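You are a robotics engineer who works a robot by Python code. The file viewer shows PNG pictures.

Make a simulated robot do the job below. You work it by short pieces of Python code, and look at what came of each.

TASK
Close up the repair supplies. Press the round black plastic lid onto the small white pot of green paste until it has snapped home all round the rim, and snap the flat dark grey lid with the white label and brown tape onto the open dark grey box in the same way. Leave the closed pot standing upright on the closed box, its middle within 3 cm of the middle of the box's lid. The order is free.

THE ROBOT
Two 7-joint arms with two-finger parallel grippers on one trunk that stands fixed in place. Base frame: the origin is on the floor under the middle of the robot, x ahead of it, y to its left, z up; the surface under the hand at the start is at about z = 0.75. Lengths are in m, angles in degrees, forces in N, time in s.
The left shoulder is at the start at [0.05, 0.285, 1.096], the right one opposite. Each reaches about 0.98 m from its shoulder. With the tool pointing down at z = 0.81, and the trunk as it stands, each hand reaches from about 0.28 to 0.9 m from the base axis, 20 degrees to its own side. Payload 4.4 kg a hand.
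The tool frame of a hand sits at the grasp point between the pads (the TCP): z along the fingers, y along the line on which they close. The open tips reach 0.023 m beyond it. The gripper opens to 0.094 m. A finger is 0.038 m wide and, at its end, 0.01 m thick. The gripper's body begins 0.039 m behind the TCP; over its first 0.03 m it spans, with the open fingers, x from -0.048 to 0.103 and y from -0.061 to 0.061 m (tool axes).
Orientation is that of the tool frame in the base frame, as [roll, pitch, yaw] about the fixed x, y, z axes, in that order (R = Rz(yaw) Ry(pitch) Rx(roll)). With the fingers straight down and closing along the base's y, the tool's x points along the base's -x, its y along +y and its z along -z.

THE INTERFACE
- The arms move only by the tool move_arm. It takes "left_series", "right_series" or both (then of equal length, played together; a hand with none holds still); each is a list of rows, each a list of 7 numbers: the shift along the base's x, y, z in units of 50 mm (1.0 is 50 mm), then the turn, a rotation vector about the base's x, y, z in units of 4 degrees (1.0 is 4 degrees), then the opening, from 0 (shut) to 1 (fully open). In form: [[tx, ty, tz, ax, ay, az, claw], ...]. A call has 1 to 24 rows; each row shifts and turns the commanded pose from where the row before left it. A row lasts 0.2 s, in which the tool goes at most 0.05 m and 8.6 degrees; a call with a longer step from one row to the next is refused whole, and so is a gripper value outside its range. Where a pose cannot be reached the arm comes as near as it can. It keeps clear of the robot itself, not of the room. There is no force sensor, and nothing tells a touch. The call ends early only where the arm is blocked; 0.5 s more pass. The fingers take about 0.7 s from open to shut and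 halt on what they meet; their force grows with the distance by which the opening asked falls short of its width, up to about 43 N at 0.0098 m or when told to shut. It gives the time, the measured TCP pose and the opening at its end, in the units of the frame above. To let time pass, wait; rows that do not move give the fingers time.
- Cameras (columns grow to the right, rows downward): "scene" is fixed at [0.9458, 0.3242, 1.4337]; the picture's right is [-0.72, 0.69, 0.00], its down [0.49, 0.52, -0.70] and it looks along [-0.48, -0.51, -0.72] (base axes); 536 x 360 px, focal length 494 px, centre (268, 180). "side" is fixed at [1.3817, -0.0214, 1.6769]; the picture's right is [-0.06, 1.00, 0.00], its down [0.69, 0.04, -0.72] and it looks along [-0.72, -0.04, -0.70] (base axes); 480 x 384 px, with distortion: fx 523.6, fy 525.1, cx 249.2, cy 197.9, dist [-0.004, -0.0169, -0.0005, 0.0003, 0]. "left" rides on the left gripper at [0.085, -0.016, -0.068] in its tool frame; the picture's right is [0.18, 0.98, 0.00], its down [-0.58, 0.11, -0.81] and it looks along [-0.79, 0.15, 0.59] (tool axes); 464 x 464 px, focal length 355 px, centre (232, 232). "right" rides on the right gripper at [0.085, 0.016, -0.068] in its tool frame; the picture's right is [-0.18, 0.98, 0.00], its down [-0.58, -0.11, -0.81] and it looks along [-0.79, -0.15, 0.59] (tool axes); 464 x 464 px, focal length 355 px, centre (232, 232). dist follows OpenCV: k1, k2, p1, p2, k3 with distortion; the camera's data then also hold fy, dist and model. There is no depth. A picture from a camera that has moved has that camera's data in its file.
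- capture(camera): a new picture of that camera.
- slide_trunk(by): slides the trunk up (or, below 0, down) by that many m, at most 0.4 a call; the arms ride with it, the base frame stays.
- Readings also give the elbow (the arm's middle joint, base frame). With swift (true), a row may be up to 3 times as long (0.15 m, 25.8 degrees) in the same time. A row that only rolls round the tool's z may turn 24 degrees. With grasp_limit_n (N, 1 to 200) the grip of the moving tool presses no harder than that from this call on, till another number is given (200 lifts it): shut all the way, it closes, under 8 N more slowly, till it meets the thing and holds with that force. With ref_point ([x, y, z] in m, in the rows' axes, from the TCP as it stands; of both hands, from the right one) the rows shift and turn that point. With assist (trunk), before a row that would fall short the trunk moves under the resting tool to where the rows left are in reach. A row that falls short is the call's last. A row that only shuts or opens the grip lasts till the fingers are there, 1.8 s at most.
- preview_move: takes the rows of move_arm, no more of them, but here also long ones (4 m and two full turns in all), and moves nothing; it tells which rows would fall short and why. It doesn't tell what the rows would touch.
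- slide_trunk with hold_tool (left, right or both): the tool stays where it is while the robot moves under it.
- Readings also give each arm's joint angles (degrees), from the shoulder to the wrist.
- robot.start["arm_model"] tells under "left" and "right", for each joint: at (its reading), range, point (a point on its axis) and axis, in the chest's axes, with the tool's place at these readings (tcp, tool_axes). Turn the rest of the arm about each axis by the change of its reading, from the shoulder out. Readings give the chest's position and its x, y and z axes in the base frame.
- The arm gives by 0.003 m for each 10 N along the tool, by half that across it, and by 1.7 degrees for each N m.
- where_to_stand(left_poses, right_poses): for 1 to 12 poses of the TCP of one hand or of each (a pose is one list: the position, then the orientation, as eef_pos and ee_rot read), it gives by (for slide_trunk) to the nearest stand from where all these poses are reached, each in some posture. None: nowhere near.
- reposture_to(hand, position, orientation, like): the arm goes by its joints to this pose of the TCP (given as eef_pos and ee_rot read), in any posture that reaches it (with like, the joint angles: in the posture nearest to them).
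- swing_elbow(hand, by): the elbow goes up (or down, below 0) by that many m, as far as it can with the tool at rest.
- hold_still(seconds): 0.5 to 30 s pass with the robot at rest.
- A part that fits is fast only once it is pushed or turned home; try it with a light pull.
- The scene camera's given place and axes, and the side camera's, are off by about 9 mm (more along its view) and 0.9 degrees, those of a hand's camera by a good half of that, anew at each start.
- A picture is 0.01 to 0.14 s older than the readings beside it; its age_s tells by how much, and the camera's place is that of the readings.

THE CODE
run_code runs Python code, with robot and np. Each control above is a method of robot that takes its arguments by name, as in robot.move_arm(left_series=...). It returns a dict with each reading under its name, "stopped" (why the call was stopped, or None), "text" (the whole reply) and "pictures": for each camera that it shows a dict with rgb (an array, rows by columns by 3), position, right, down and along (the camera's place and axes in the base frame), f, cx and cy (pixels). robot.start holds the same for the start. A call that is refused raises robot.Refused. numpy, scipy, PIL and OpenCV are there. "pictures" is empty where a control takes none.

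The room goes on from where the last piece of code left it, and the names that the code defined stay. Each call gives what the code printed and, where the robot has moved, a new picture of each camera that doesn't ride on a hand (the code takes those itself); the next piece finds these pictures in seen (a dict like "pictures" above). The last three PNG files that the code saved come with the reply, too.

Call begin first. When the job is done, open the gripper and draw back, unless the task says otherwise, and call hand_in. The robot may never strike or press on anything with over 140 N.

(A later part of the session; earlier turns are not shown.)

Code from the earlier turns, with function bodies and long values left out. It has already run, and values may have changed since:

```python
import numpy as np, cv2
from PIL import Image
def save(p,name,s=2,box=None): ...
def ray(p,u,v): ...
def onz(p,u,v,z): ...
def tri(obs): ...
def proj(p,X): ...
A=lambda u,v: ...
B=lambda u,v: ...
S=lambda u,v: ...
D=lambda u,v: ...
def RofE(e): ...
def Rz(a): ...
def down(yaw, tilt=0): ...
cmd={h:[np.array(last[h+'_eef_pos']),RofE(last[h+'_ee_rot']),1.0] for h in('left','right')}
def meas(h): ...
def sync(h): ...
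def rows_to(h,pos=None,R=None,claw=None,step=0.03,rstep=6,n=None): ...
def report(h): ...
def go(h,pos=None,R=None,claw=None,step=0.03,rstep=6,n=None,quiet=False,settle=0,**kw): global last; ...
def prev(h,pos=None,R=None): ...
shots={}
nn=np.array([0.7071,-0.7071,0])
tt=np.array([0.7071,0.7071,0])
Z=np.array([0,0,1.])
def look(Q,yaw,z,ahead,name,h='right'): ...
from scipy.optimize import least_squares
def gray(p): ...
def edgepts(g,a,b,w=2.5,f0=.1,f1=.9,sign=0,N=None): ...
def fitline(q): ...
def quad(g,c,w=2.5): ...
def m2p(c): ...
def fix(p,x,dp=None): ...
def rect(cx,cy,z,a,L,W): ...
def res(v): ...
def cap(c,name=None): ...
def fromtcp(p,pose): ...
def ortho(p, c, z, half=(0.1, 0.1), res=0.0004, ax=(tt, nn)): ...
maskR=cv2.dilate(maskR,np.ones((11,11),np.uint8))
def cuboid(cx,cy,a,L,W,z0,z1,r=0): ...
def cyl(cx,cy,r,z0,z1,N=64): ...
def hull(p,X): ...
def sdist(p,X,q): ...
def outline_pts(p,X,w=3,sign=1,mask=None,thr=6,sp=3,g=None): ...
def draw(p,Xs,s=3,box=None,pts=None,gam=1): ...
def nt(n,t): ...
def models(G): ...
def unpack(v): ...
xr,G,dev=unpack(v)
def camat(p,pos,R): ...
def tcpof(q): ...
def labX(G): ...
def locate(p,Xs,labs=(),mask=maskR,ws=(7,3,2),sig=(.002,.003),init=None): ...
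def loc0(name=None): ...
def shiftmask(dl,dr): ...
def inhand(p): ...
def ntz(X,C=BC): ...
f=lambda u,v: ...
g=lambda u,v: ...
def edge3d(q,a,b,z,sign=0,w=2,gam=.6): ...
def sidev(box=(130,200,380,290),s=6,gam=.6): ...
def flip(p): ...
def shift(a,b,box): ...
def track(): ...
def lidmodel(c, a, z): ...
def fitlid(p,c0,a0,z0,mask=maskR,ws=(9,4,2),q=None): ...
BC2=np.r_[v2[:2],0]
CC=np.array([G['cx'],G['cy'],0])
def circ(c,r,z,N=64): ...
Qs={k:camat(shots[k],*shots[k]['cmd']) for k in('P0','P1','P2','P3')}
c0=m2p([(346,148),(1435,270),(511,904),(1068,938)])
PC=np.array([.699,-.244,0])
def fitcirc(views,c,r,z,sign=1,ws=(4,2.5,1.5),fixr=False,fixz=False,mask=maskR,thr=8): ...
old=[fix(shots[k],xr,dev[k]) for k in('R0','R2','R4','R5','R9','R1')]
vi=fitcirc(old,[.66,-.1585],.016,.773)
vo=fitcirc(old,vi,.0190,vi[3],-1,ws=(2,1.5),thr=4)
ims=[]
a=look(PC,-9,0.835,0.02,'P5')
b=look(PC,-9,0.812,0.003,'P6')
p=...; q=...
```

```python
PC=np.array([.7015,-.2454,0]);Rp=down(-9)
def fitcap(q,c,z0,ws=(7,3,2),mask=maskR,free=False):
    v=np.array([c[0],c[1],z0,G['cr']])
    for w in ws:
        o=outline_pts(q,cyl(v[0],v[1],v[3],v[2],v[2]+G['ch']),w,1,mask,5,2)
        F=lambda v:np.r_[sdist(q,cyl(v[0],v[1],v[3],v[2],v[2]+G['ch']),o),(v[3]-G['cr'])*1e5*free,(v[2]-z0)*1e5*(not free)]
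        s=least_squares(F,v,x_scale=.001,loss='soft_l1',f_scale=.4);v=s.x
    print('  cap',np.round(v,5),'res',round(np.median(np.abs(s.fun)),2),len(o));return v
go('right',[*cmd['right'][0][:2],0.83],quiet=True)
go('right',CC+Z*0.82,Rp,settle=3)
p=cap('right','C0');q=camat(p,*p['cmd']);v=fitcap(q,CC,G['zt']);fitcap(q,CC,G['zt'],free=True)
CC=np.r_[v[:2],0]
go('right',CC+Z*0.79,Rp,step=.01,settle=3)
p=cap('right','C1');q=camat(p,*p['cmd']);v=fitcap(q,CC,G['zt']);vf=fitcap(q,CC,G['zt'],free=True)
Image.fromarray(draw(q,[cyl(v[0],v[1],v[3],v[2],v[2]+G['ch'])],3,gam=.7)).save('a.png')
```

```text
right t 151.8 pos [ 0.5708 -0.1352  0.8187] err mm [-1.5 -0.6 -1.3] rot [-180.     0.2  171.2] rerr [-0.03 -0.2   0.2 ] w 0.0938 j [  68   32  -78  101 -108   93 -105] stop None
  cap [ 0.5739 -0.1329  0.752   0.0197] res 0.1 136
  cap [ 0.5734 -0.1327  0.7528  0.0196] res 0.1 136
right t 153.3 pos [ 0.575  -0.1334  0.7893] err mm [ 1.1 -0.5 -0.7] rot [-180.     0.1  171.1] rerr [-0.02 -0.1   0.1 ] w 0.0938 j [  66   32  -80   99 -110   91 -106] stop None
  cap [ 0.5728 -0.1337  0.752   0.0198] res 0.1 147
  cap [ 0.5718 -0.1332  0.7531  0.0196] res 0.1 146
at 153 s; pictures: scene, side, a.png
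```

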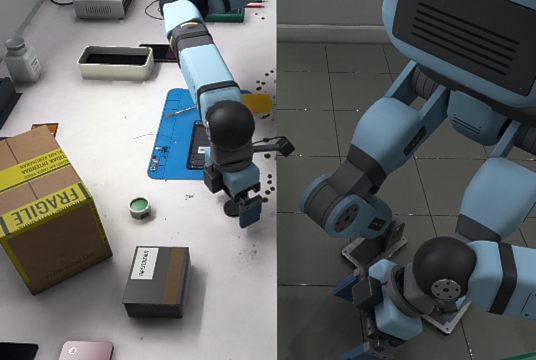

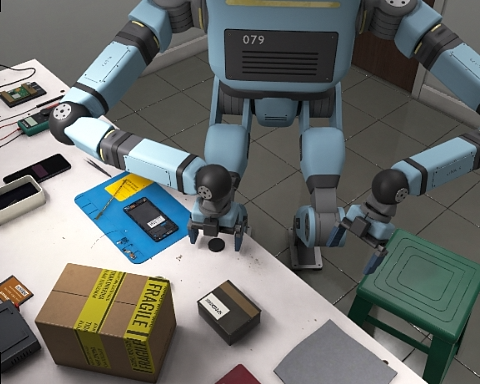

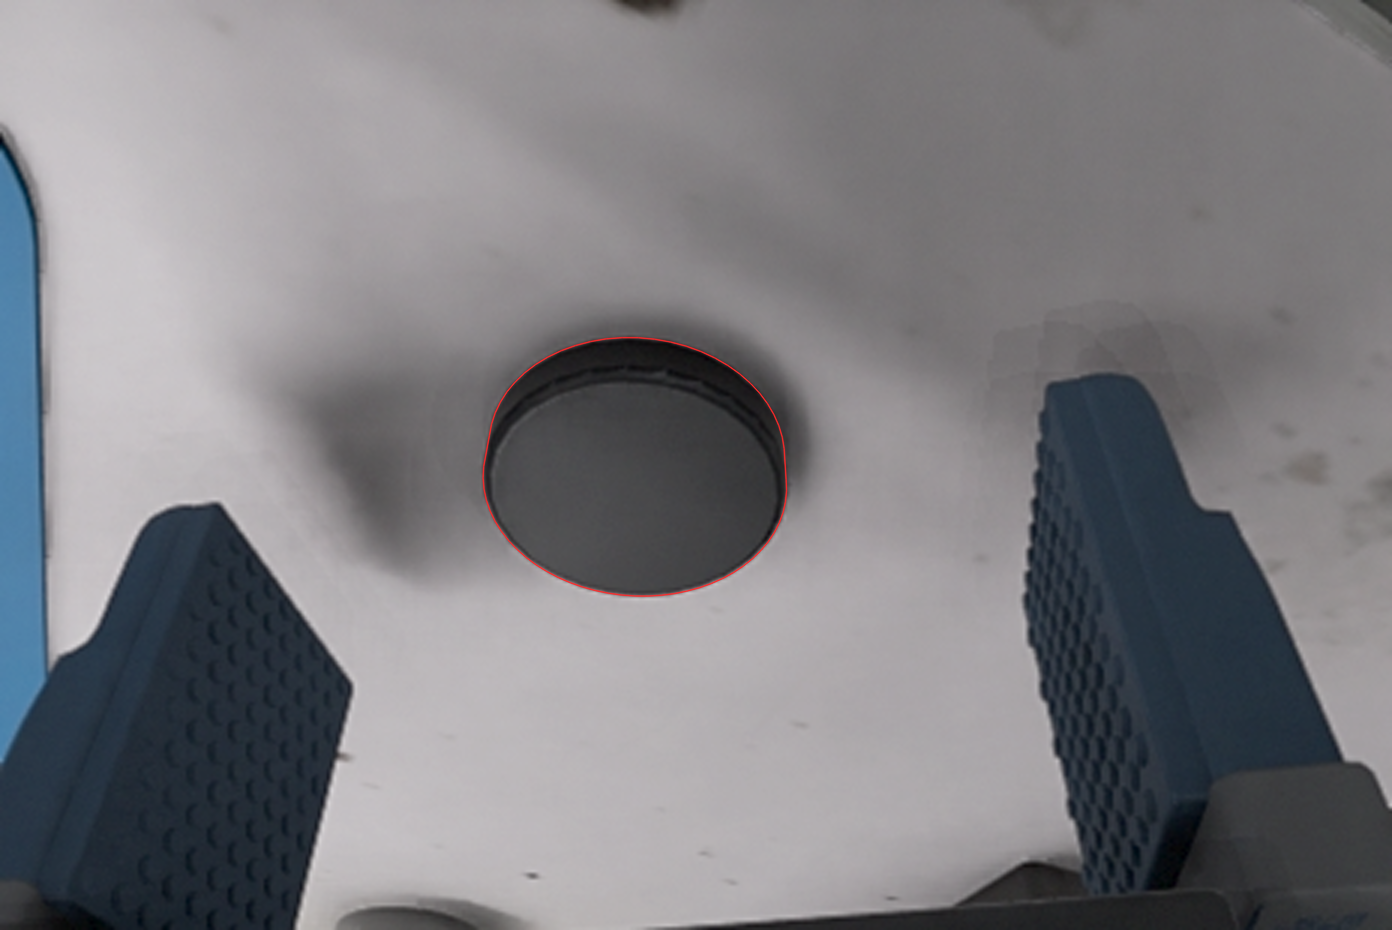

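```python
CC=np.array([.5726,-.1336,0])
go('right',CC+Z*0.782,claw=0.06/0.094,step=.004,settle=4)
go('right',CC+Z*0.7749,step=.0024,settle=4)
p=cap('right','C2');q=camat(p,*p['cmd']);mC=shiftmask((42,-7),(-56,10));v=fitcap(q,CC,G['zt'],mask=mC);vf=fitcap(q,CC,G['zt'],free=True,mask=mC)
a=draw(q,[cyl(v[0],v[1],v[3],v[2],v[2]+G['ch'])],4,(110,90,330,260),gam=.6)
go('right',claw=0.0,settle=12,grasp_limit_n=14)
last=robot.hold_still(seconds=1);print(last['right_grip_width'])
p=cap('right','C3');b=draw(p,[],4,(110,90,330,260),gam=.6)
cap_cmd=(cmd['right'][0].copy(),cmd['right'][1])
go('right',cmd['right'][0]+Z*0.010,step=.003,settle=3)
p=cap('right','C4');c=draw(p,[],4,(110,90,330,260),gam=.6)
Image.fromarray(np.vstack([np.hstack([a,b]),np.hstack([c,c*0])])).save('a.png')
```

```text
right t 154.8 pos [ 0.5733 -0.1337  0.7812] err mm [ 0.7 -0.1 -0.8] rot [-180.     0.1  171.1] rerr [-0.02 -0.1   0.1 ] w 0.06 j [  66   32  -80   99 -111   90 -106] stop None
right t 156.3 pos [ 0.5728 -0.1335  0.7744] err mm [ 0.2  0.1 -0.5] rot [-180.     0.2  171.1] rerr [-0.03 -0.2   0.1 ] w 0.06 j [  65   32  -80   98 -111   90 -106] stop None
  cap [ 0.5746 -0.1336  0.752   0.0199] res 0.17 147
  cap [ 0.5732 -0.133   0.7534  0.0196] res 0.11 147
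right t 160.5 pos [ 0.5728 -0.1334  0.7744] err mm [ 0.2  0.2 -0.5] rot [-180.     0.2  171.1] rerr [-0.03 -0.2   0.1 ] w 0.0389 j [  65   32  -80   98 -111   90 -106] stop None
0.0389
right t 163.0 pos [ 0.5732 -0.1341  0.7835] err mm [ 0.6 -0.5 -1.4] rot [-180.     0.2  171.1] rerr [-0.03 -0.2   0.1 ] w 0.0389 j [  66   32  -80   99 -111   90 -106] stop None
at 163 s; pictures: scene, side, a.png
```

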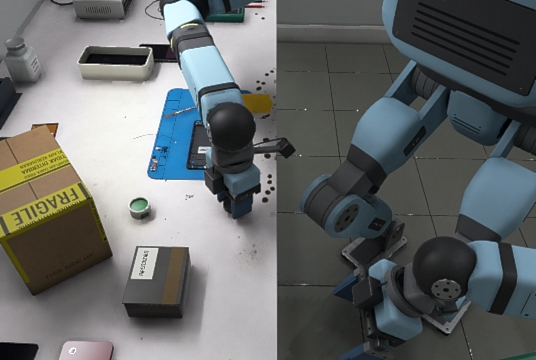

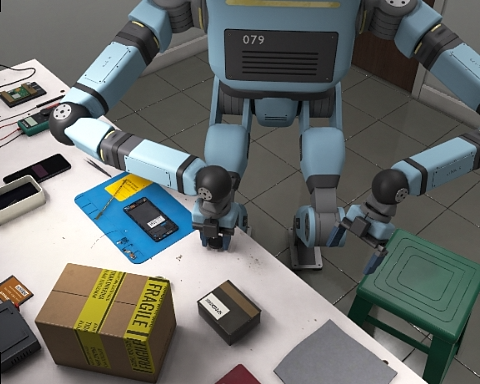

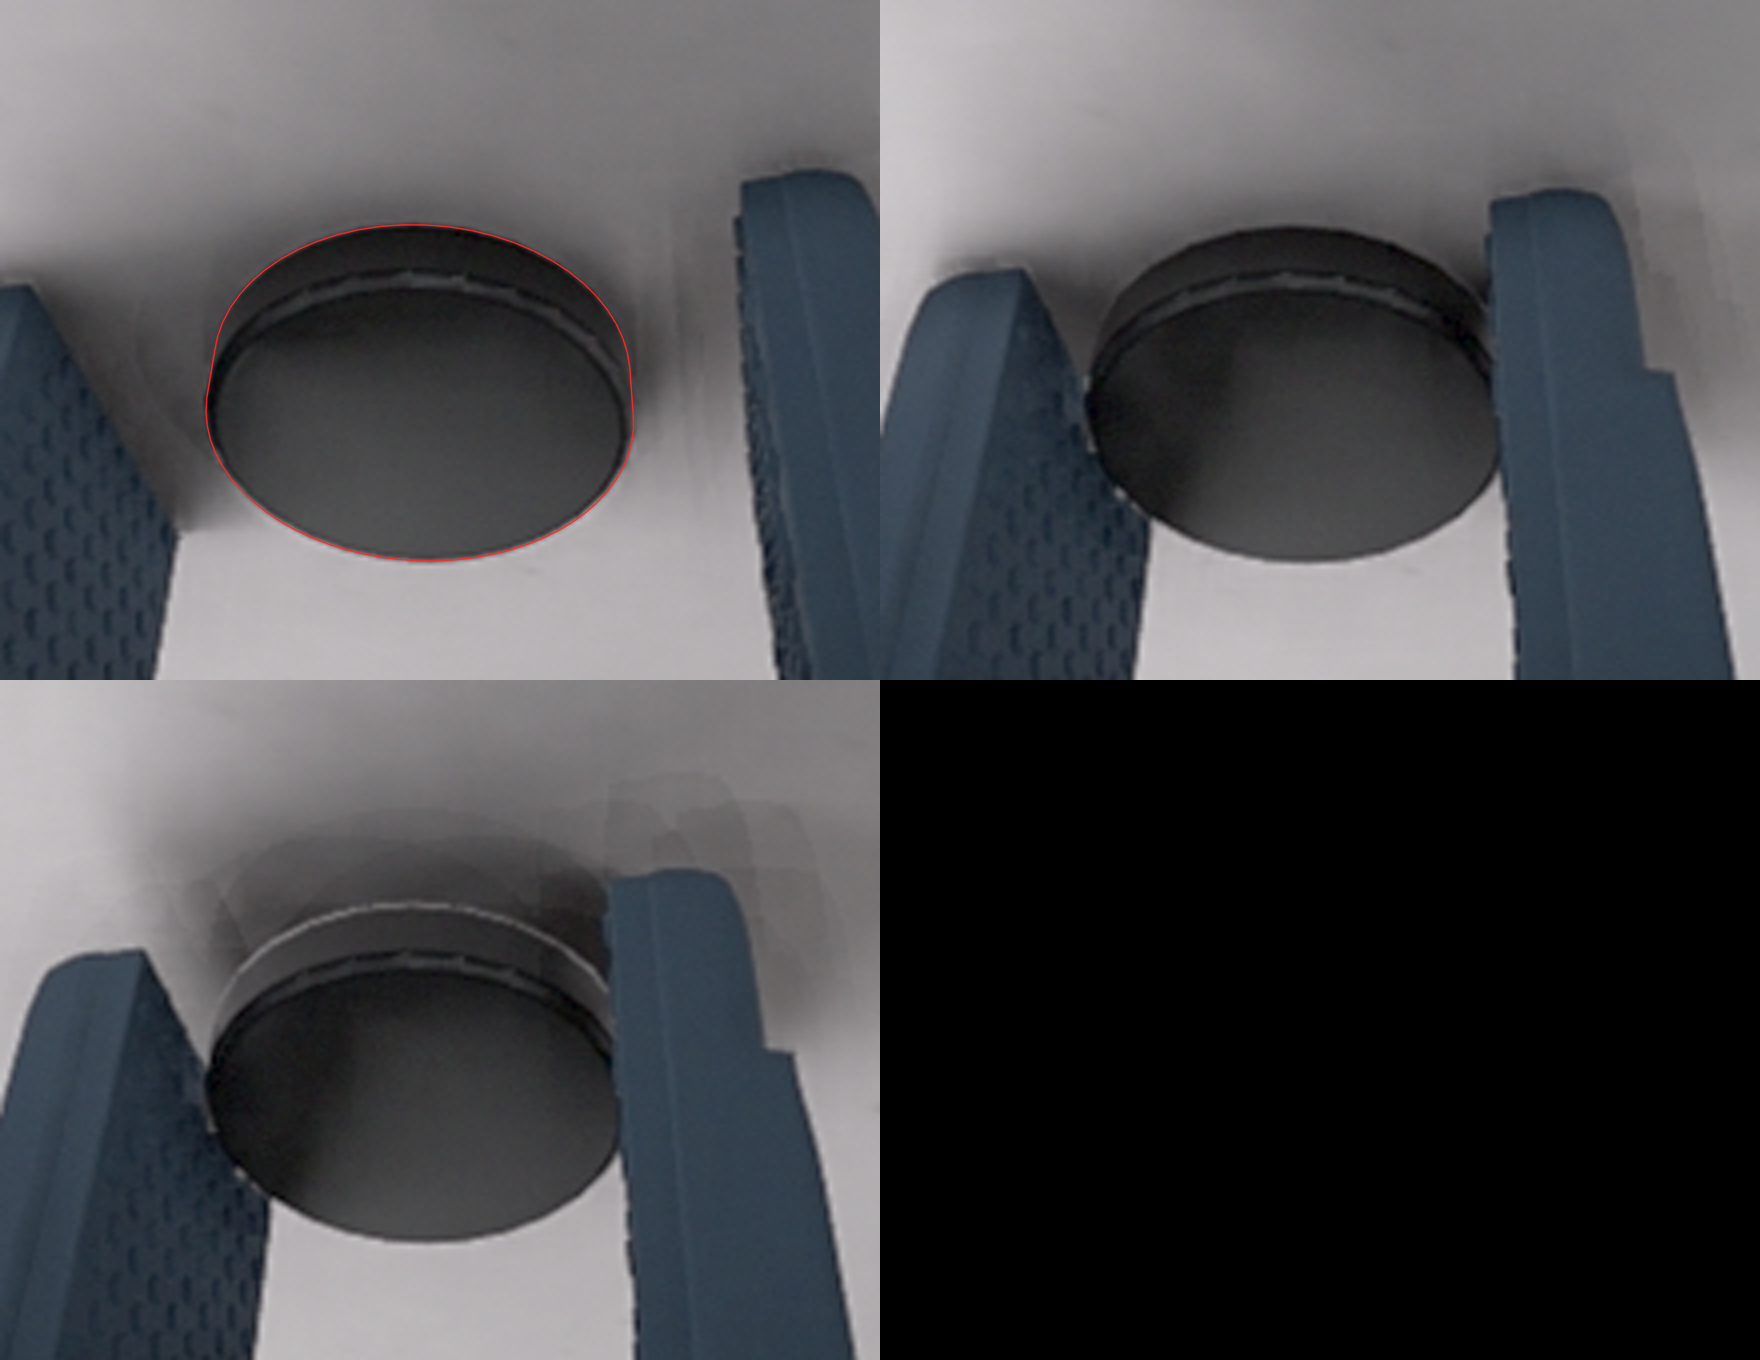

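```python
fw=Rz(-9).apply([1,0,0]);lf=Rz(-9).apply([0,1,0])
go('right',[*cmd['right'][0][:2],0.812],step=.01,quiet=True)
go('right',PC-fw*0.05+Z*0.812,step=.015,settle=3)
mH=shiftmask((68,-12),(-88,14))
p=cap('right','D0');q=camat(p,*p['cmd'])
a=draw(q,[circ(PC,vi[2],vi[3])],3,gam=.7)
Image.fromarray(a).save('a.png')
dl=Rz(-65).apply([1,0,0])
prev('left',PC-dl*0.22+Z*0.795,down(-65,30))
go('left',PC-dl*0.30+Z*0.83,down(-65,30))
go('left',PC-dl*0.22+Z*0.795,down(-65,30),step=.02,settle=3)
Image.fromarray(sidev((110,150,400,340),4,.8)).save('b.png')
```

```text
right t 166.5 pos [ 0.6503 -0.2377  0.8122] err mm [-1.8 -0.1  0.2] rot [-180.     0.2  171.1] rerr [-0.03 -0.2   0.1 ] w 0.0389 j [  70   38  -77   88 -106   90 -122] stop None
every row is in reach
left t 168.2 pos [0.5761 0.0257 0.8306] err mm [ 1.4 -0.8  0.6] rot [179.8  29.8 115.1] rerr [ 0.25 -0.07  0.2 ] w 0.0941 j [ 68  29 -80 104  67 -63   8] stop None
left t 169.8 pos [ 0.6095 -0.0465  0.7965] err mm [ 1.  -0.5  1.5] rot [179.9  30.  115.2] rerr [ 0.04 -0.08  0.25] w 0.0941 j [ 67  18 -82  90  65 -61   7] stop None
at 170 s; pictures: scene, side, a.png, b.png
```

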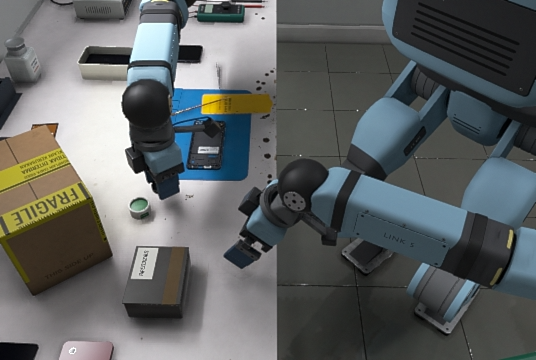

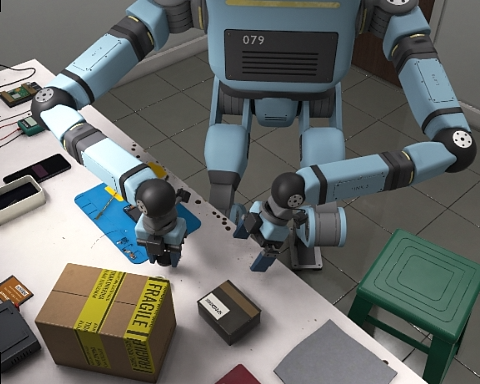

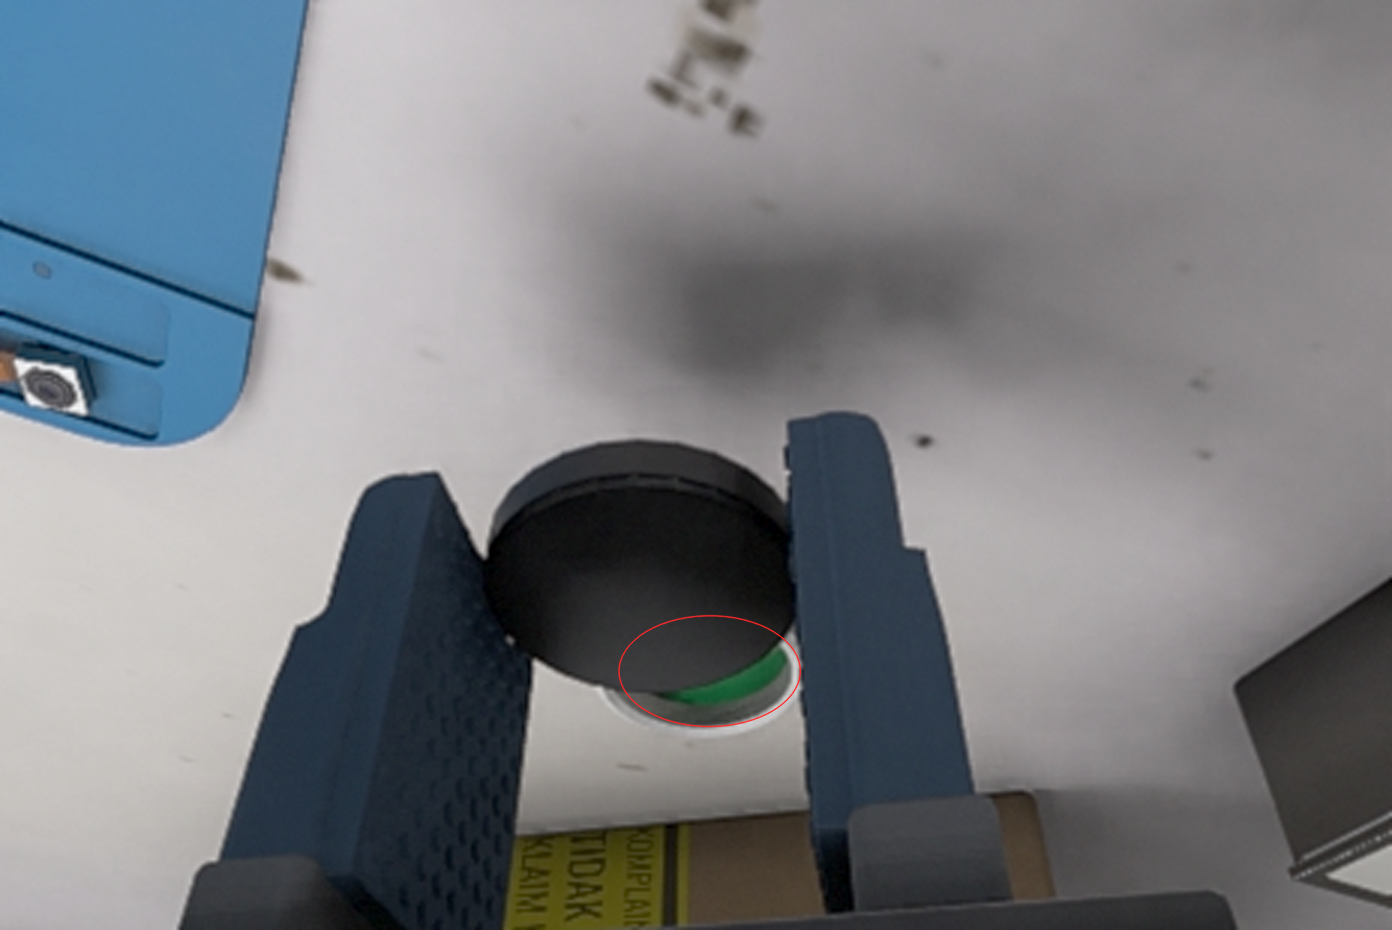

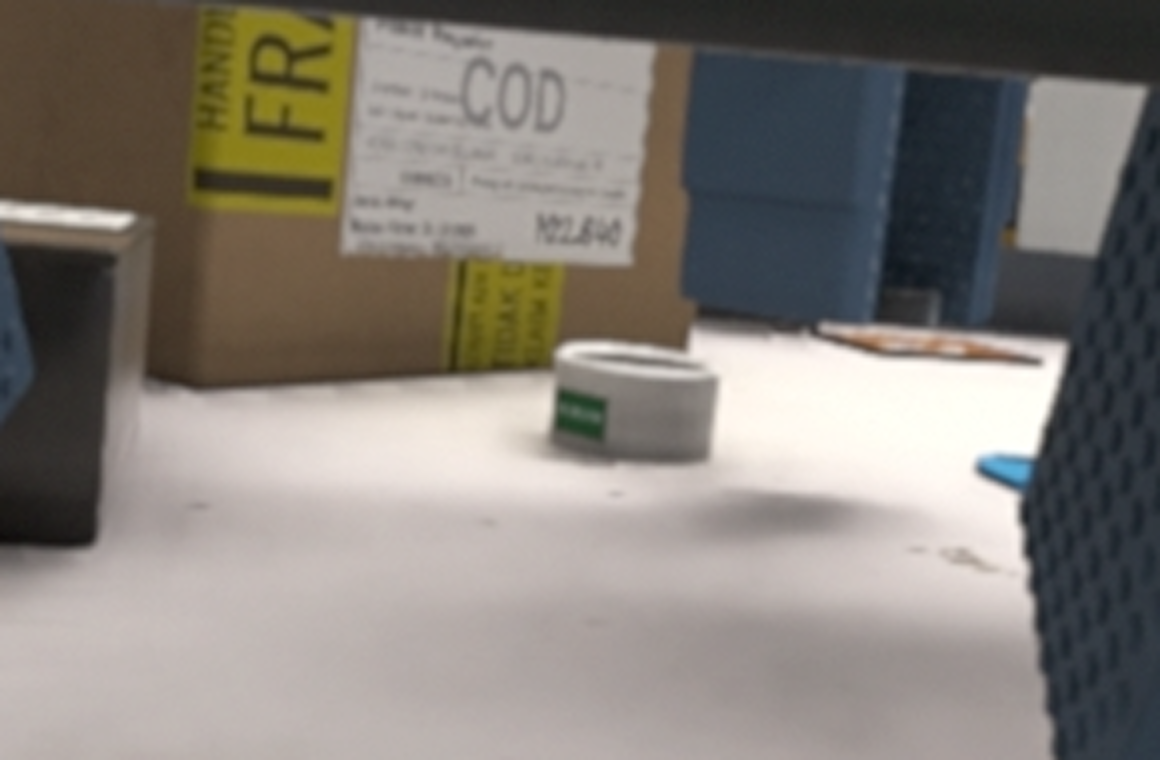

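```python
mH=np.zeros((464,464),np.uint8)
for poly in ([(180,930),(300,625),(365,485),(437,472),(485,560),(500,640),(532,660),(510,930)],[(788,420),(870,412),(925,548),(1010,930),(815,930)]):
    cv2.fillPoly(mH,[(np.array(poly)/3).round().astype(np.int32)],1)
mH[297:]=1;mH=cv2.dilate(mH,np.ones((7,7),np.uint8))
p=shots['D0'];q=camat(p,*p['cmd']);m=mH.copy();m[200:240,235:275]=1
vh=fitcap(q,p['cmd'][0],p['cmd'][0][2]-.0218,mask=m,free=True,ws=(4,2));vh2=fitcap(q,p['cmd'][0],p['cmd'][0][2]-.0218,mask=m,ws=(4,2))
print('in hand',(vh[:3]-p['cmd'][0])*1e3,(vh2[:3]-p['cmd'][0])*1e3)
caprel=vh[:3]-p['cmd'][0]
mP=mH.copy();cv2.fillPoly(mP,[hull(q,cyl(vh[0],vh[1],vh[3]+.0012,vh[2],vh[2]+.006))[0].round().astype(np.int32)],1)
def potrel(z0=None):
    p=cap('right');q=camat(p,*p['cmd']);c=p['cmd'][0]+caprel
    v=fitcirc([q],PC,.01585,.7722,fixr=True,mask=mP,ws=(6,3,2))
    v2_=fitcirc([q],v,.01585,.7722,fixr=True,fixz=True,mask=mP,ws=(3,2))
    print('  pot - cap (fw,lf,z) mm',np.round([(np.r_[v[:2],0]-c)@fw*1e3,(np.r_[v[:2],0]-c)@lf*1e3,(v[3]-c[2])*1e3],2),' fixed z',np.round([(np.r_[v2_[:2],0]-c)@fw*1e3,(np.r_[v2_[:2],0]-c)@lf*1e3],2))
    return draw(q,[circ(v,v[2],v[3]),cyl(c[0],c[1],.0196,c[2],c[2]+.006)],4,(130,40,310,250),gam=.7)
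PT=PC-np.r_[caprel[:2],0];ims=[]
for z in(0.835,0.822,0.812):
    go('right',PT+Z*z,step=.012,settle=4);ims.append(potrel())
Image.fromarray(np.hstack(ims)).save('a.png')
```

```text
cap [ 0.6522 -0.2368  0.7914  0.0196] res 0.1 81
  cap [ 0.6533 -0.2373  0.7902  0.0199] res 0.1 81
in hand [  0.0655   0.734  -20.6413] [  1.2391   0.2414 -21.8   ]
right t 171.7 pos [ 0.7014 -0.2454  0.8336] err mm [-0.   0.7 -1.4] rot [-180.     0.2  171.1] rerr [-0.03 -0.2   0.1 ] w 0.0389 j [  73   34  -77   79 -105   91 -128] stop None
  circle [ 0.7002 -0.2468  0.0158  0.7718] res 0.01 100
  circle [ 0.6999 -0.2467  0.0158  0.7722] res 0.1 99
  pot - cap (fw,lf,z) mm [ -1.11  -1.61 -42.56]  fixed z [-1.36 -1.53]
right t 173.0 pos [ 0.7008 -0.2461  0.821 ] err mm [-0.6  0.  -1. ] rot [-180.     0.2  171.1] rerr [-0.03 -0.2   0.1 ] w 0.0389 j [  72   34  -77   78 -105   90 -128] stop None
  circle [ 0.6923 -0.2423  0.0158  0.786 ] res 0.44 67
  circle [ 0.6951 -0.2438  0.0158  0.7722] res 0.59 24
  pot - cap (fw,lf,z) mm [ -9.56   1.67 -15.32]  fixed z [-6.61  0.59]
right t 174.1 pos [ 0.6999 -0.2463  0.8105] err mm [-1.5 -0.2 -1.5] rot [-180.     0.1  171.1] rerr [-0.02 -0.1   0.1 ] w 0.0389 j [  71   34  -77   78 -106   89 -128] stop None
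  circle [ 0.6936 -0.242   0.0158  0.7837] res 0.74 54
  circle [ 0.6917 -0.2408  0.0158  0.7722] res 0.62 17
  pot - cap (fw,lf,z) mm [-8.34  2.07 -7.67]  fixed z [-10.39   3.05]
at 174 s; pictures: scene, side
```

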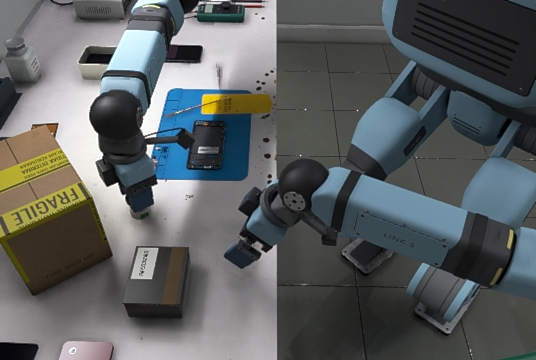

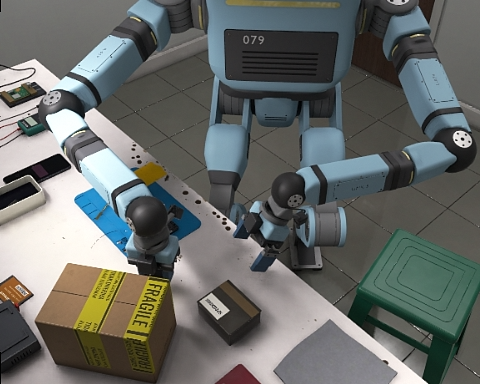

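View /workdir/runs/start0/a.png

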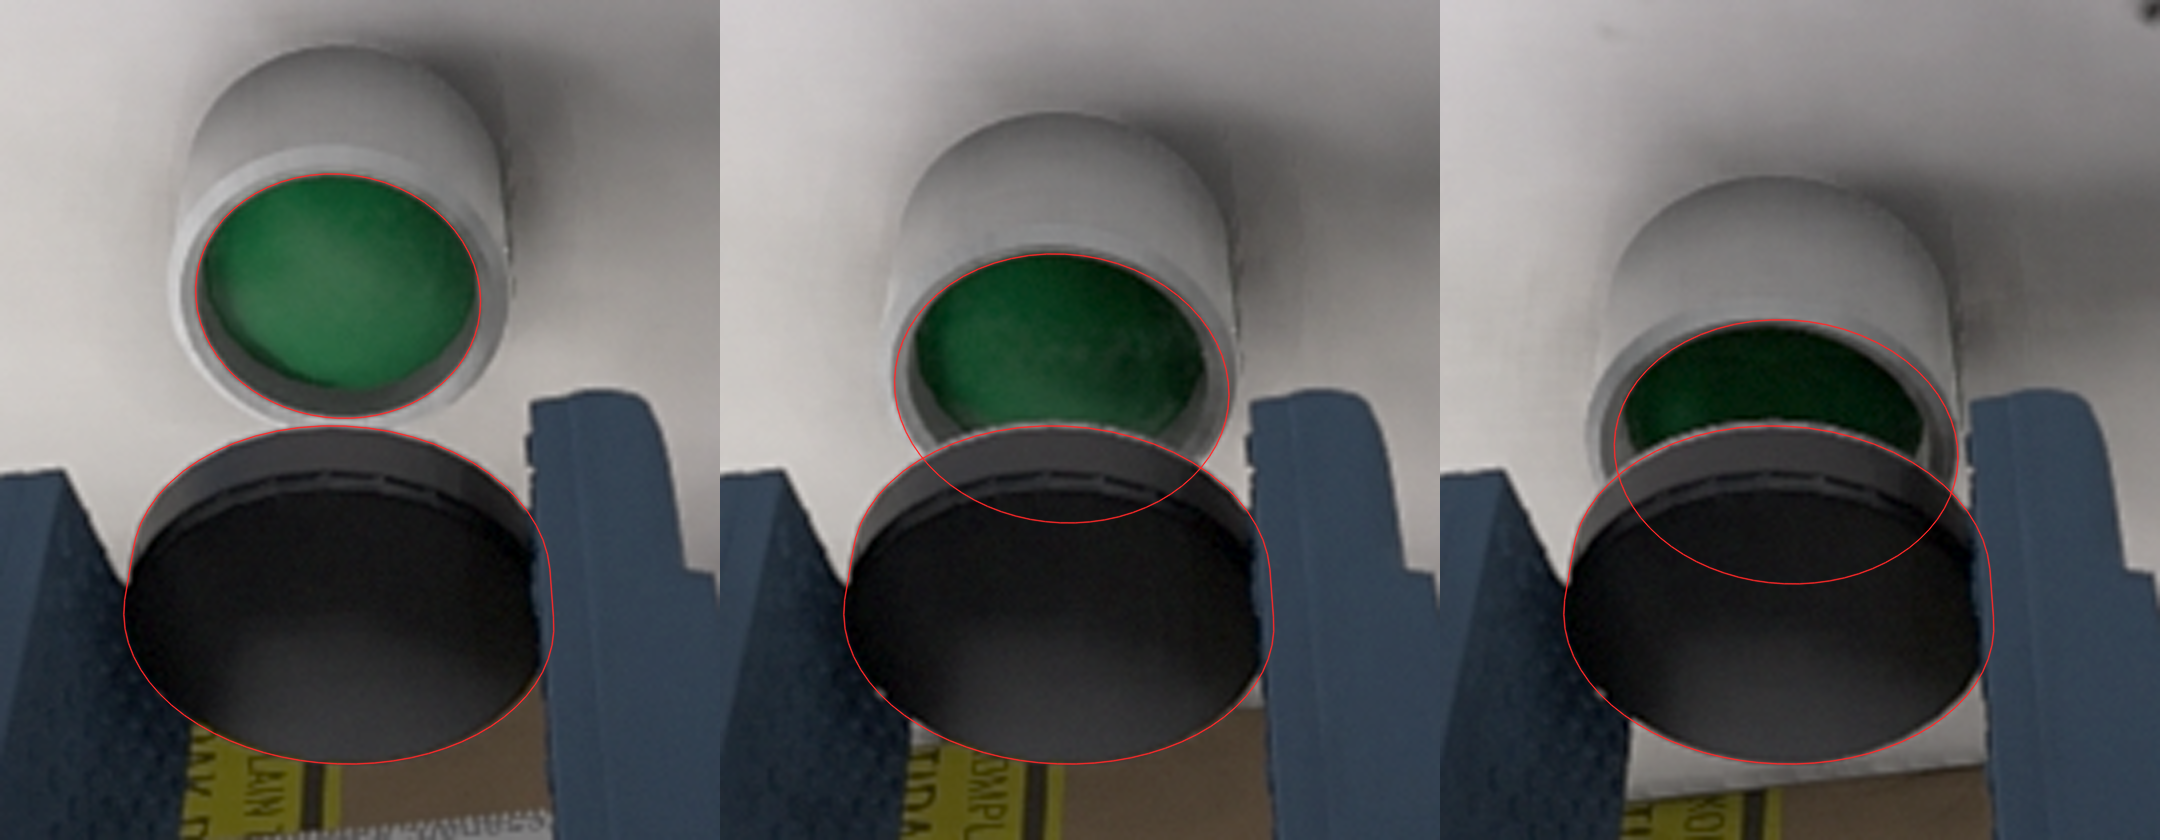

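```python
PC=np.array([.7002,-.2468,0]);caprel=np.array([.0008,.0004,-.0214]);PT=PC-np.r_[caprel[:2],0]
def potview(s=5,box=(150,70,290,240),ov=True):
    p=cap('right');q=camat(p,*p['cmd']);c=p['cmd'][0]+caprel
    return draw(q,[circ(PC,.01585,.7718),circ(PC,.0192,.7718),circ(PC,.0192,.7523)] if ov else [],s,box,gam=.7)
ims=[];sv=[]
for z in(0.805,0.7985):
    go('right',PT+Z*z,step=.003,settle=4);ims.append(potview());sv.append(sidev((235,205,305,275),10,.7))
Image.fromarray(np.hstack(ims)).save('a.png');Image.fromarray(np.hstack(sv)).save('b.png')
```

```text
right t 175.6 pos [ 0.6993 -0.2485  0.8028] err mm [-0.1 -1.3 -2.2] rot [-180.     0.2  171.1] rerr [-0.03 -0.2   0.1 ] w 0.0389 j [  71   34  -78   78 -106   88 -128] stop None
right t 177.1 pos [ 0.6978 -0.2475  0.7967] err mm [-1.6 -0.3 -1.8] rot [-180.     0.2  171.1] rerr [-0.03 -0.2   0.1 ] w 0.0389 j [  70   34  -78   78 -106   88 -129] stop None
at 177 s; pictures: scene, side, a.png, b.png
```

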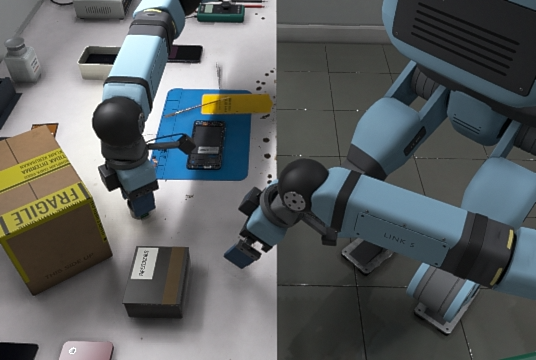

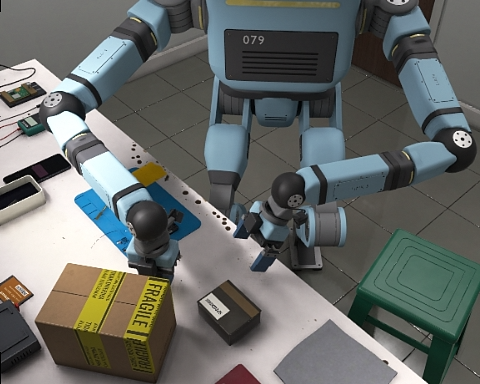

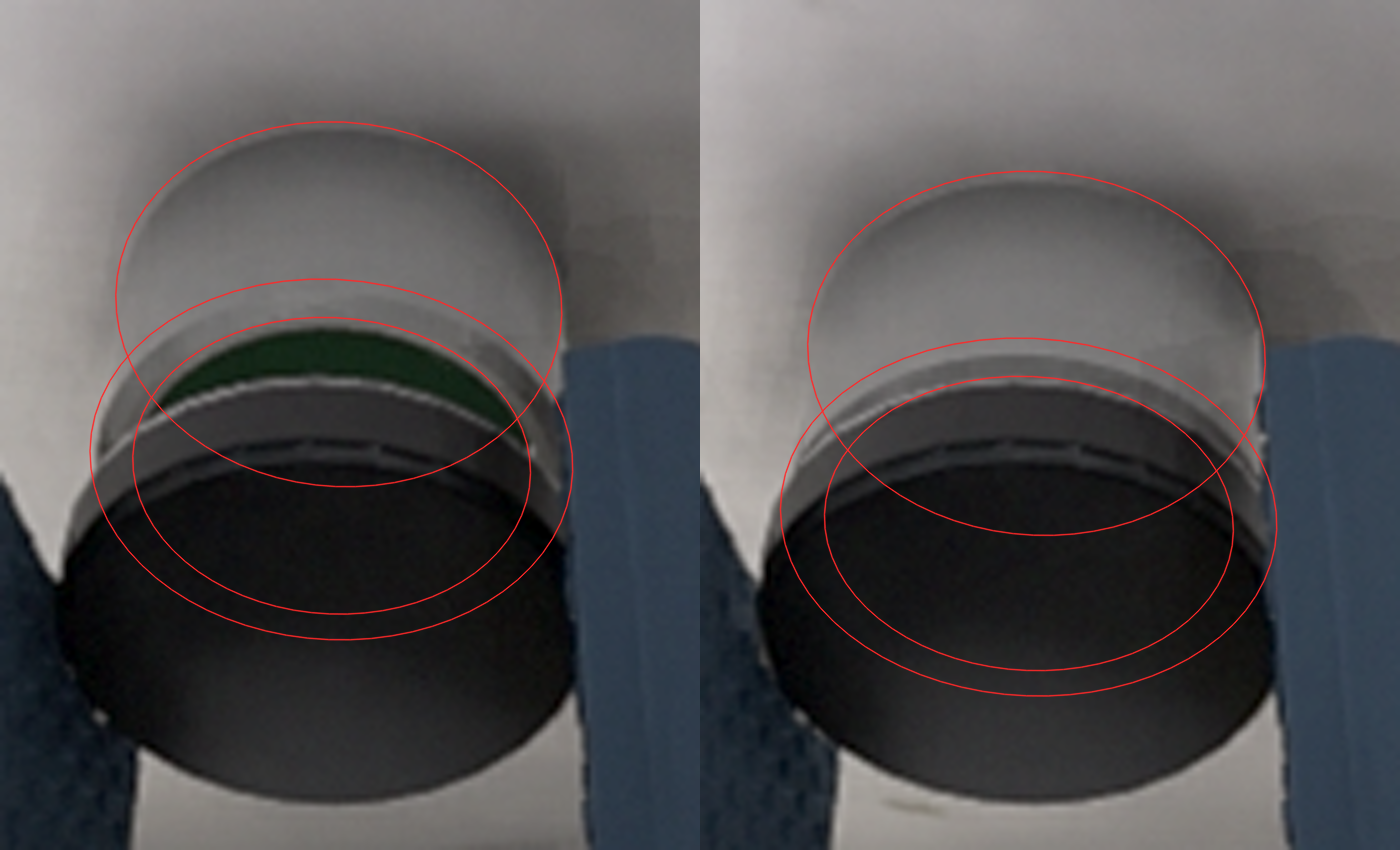

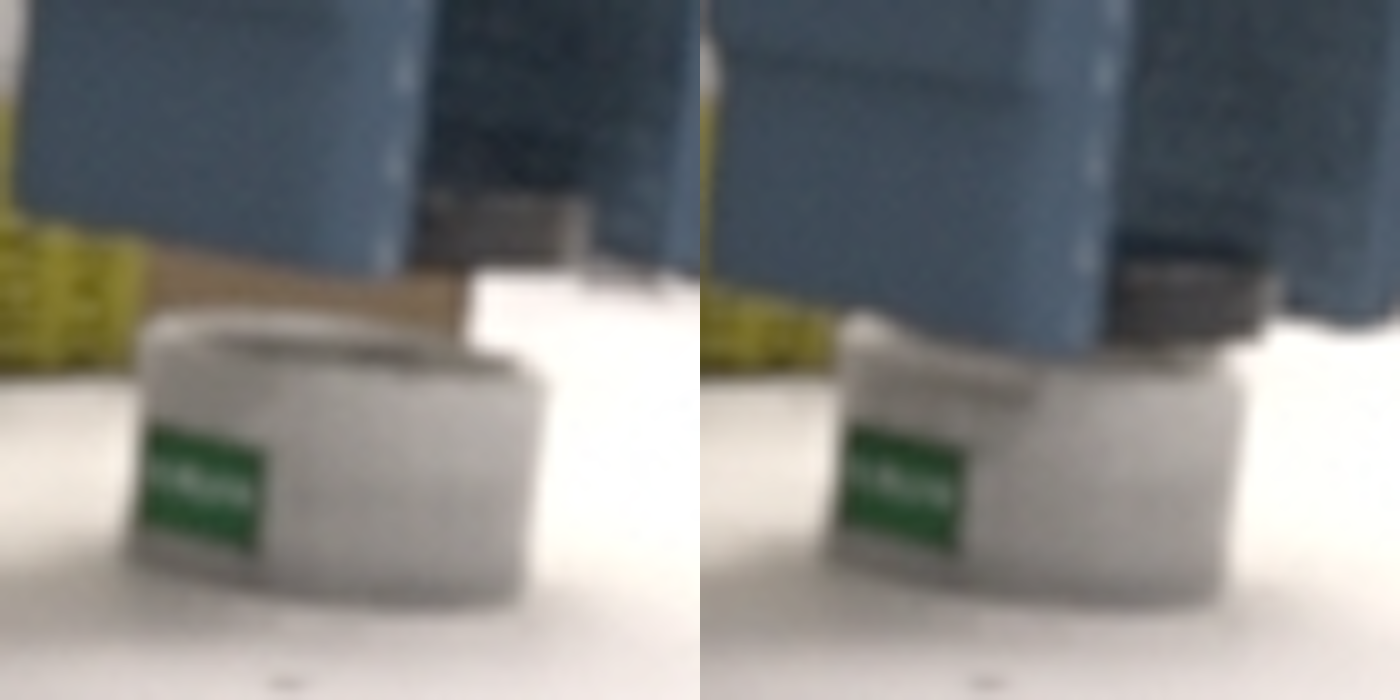

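```python
PT=PT+fw*0.0012+lf*0.0002
ims=[];sv=[]
for z in(0.797,0.7955,0.794):
    go('right',PT+Z*z,step=.002,settle=4);ims.append(potview(4,ov=False));sv.append(sidev((240,212,300,275),9,.7))
Image.fromarray(np.hstack(ims)).save('a.png');Image.fromarray(np.hstack(sv)).save('b.png')
```

```text
right t 178.2 pos [ 0.7    -0.2485  0.7965] err mm [-0.6 -1.3 -0.5] rot [-180.     0.2  171.1] rerr [-0.03 -0.2   0.1 ] w 0.0389 j [  70   34  -78   77 -106   88 -129] stop None
right t 179.3 pos [ 0.6995 -0.2472  0.7939] err mm [-1.1 -0.  -1.6] rot [-180.     0.2  171.1] rerr [-0.03 -0.2   0.1 ] w 0.0389 j [  70   34  -78   77 -106   88 -129] stop None
right t 180.4 pos [ 0.6983 -0.2473  0.793 ] err mm [-2.3 -0.1 -1. ] rot [-180.     0.2  171.1] rerr [-0.03 -0.2   0.1 ] w 0.0389 j [  70   34  -78   77 -106   87 -129] stop None
at 180 s; pictures: scene, side, a.png, b.png
```

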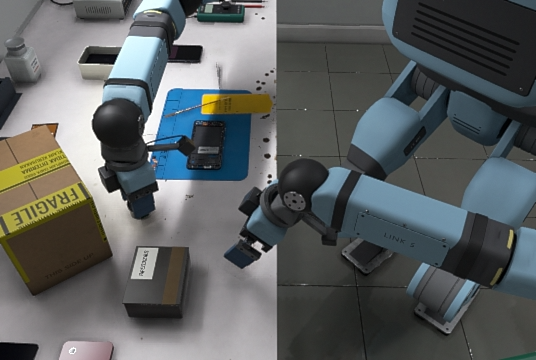

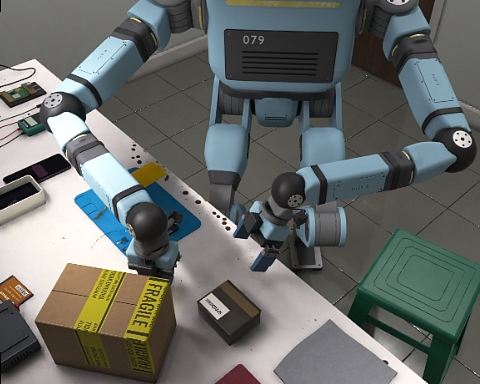

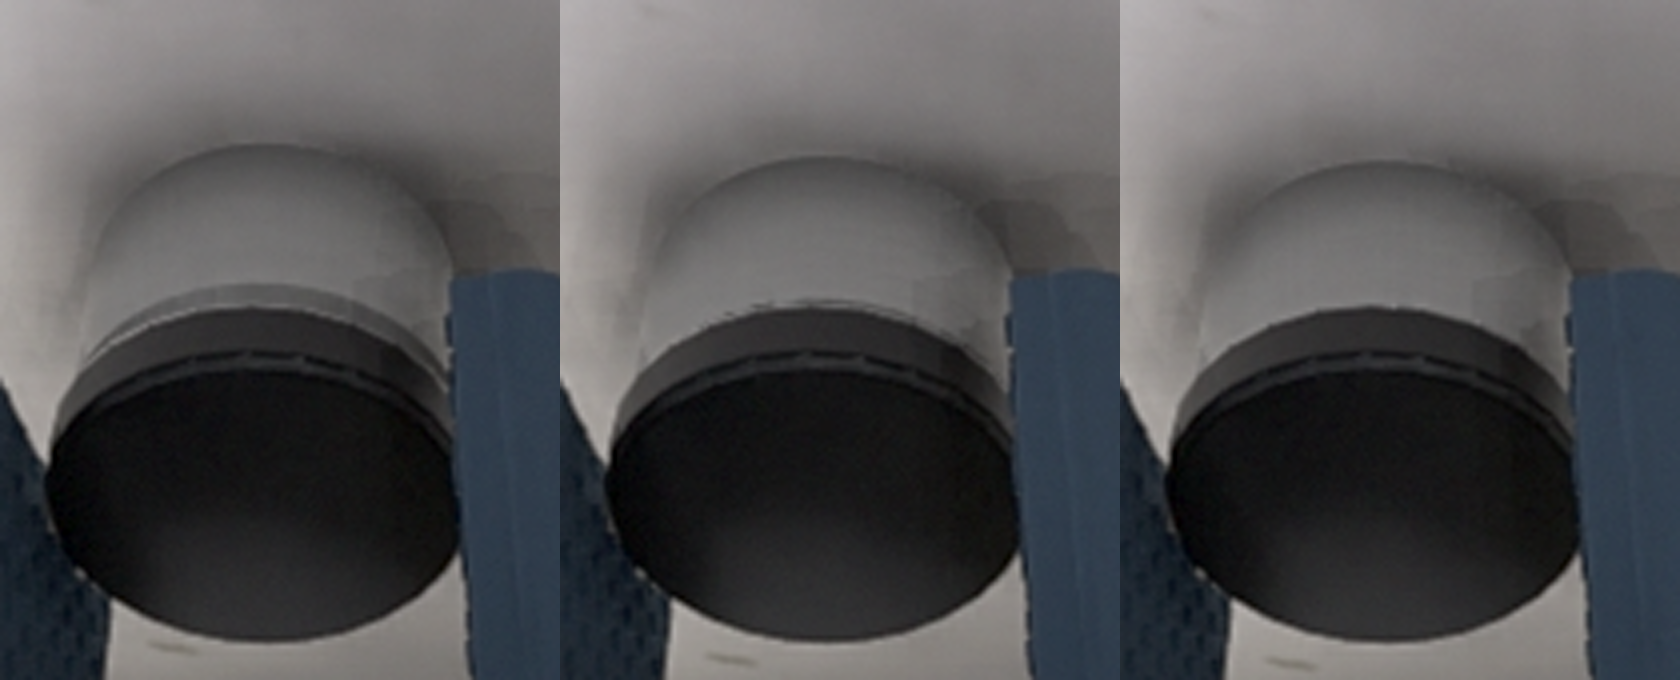

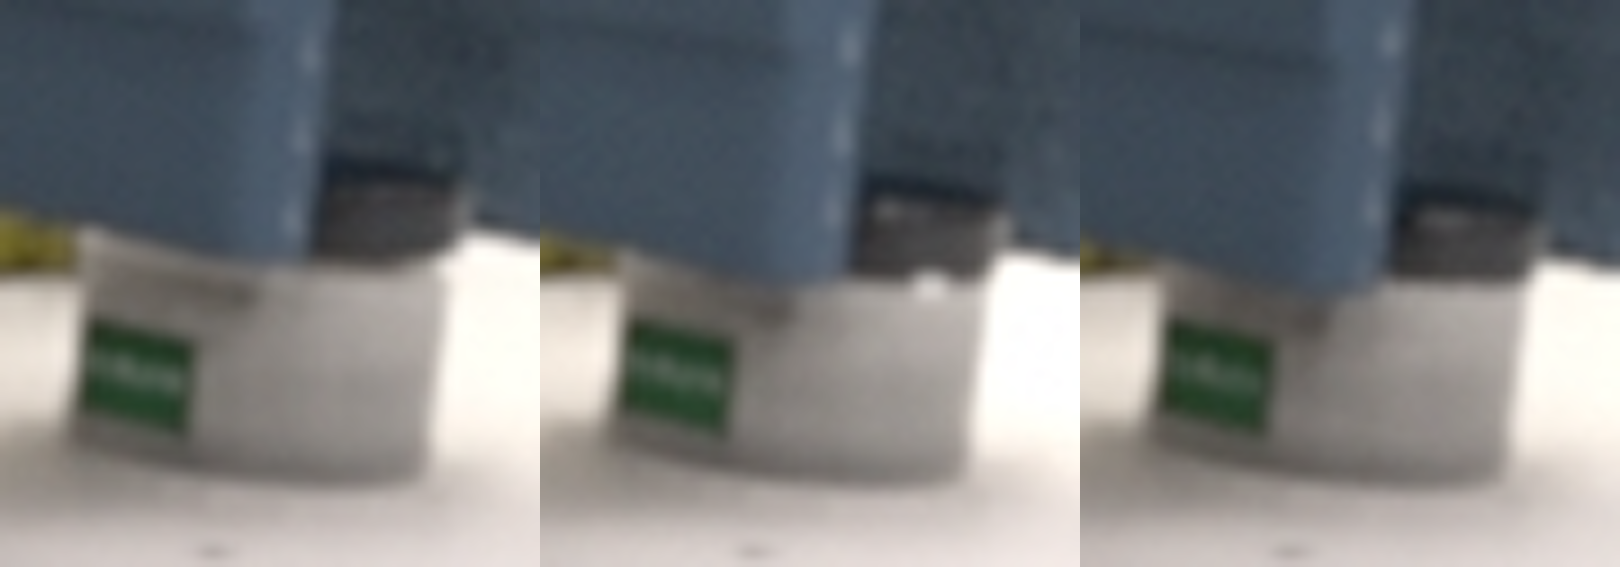

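```python
p0=cap('right')
go('right',PT+Z*0.7925,step=.002,settle=4);p1=cap('right')
print('table shift px',shift(gray(p0),gray(p1),(60,20,130,100)),'pot',shift(gray(p0),gray(p1),(180,100,250,135)),'cap',shift(gray(p0),gray(p1),(180,205,250,235)))
ims=[potview(4,ov=False)];sv=[sidev((240,212,300,275),9,.7)]
go('right',claw=0.062/0.094,settle=4,grasp_limit_n=200)
ims.append(potview(4,ov=False))
go('right',PT+Z*0.815,step=.006,settle=3)
ims.append(potview(4,(150,40,290,210),ov=False));sv.append(sidev((240,212,300,275),9,.7));shots['Lp0']=cap('left');cap('right','E0')
Image.fromarray(np.hstack(ims)).save('a.png');Image.fromarray(np.hstack(sv)).save('b.png')
```

```text
right t 181.5 pos [ 0.6983 -0.2473  0.7929] err mm [-2.3 -0.1  0.4] rot [179.9   0.2 171.1] rerr [ 0.07 -0.21  0.1 ] w 0.0389 j [  70   34  -78   77 -106   87 -129] stop None
table shift px [-0.13  0.27] pot [0.06 0.16] cap [ 0.01 -0.01]
right t 183.1 pos [ 0.6989 -0.248   0.7905] err mm [-1.7 -0.8 -2. ] rot [179.9   0.2 171.1] rerr [ 0.07 -0.21  0.1 ] w 0.0616 j [  70   34  -78   77 -106   87 -129] stop None
right t 184.6 pos [ 0.7002 -0.2483  0.8141] err mm [-0.4 -1.1 -0.9] rot [179.9   0.2 171.1] rerr [ 0.07 -0.21  0.1 ] w 0.0616 j [  72   34  -77   78 -106   89 -128] stop None
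at 185 s; pictures: scene, side, a.png, b.png
```

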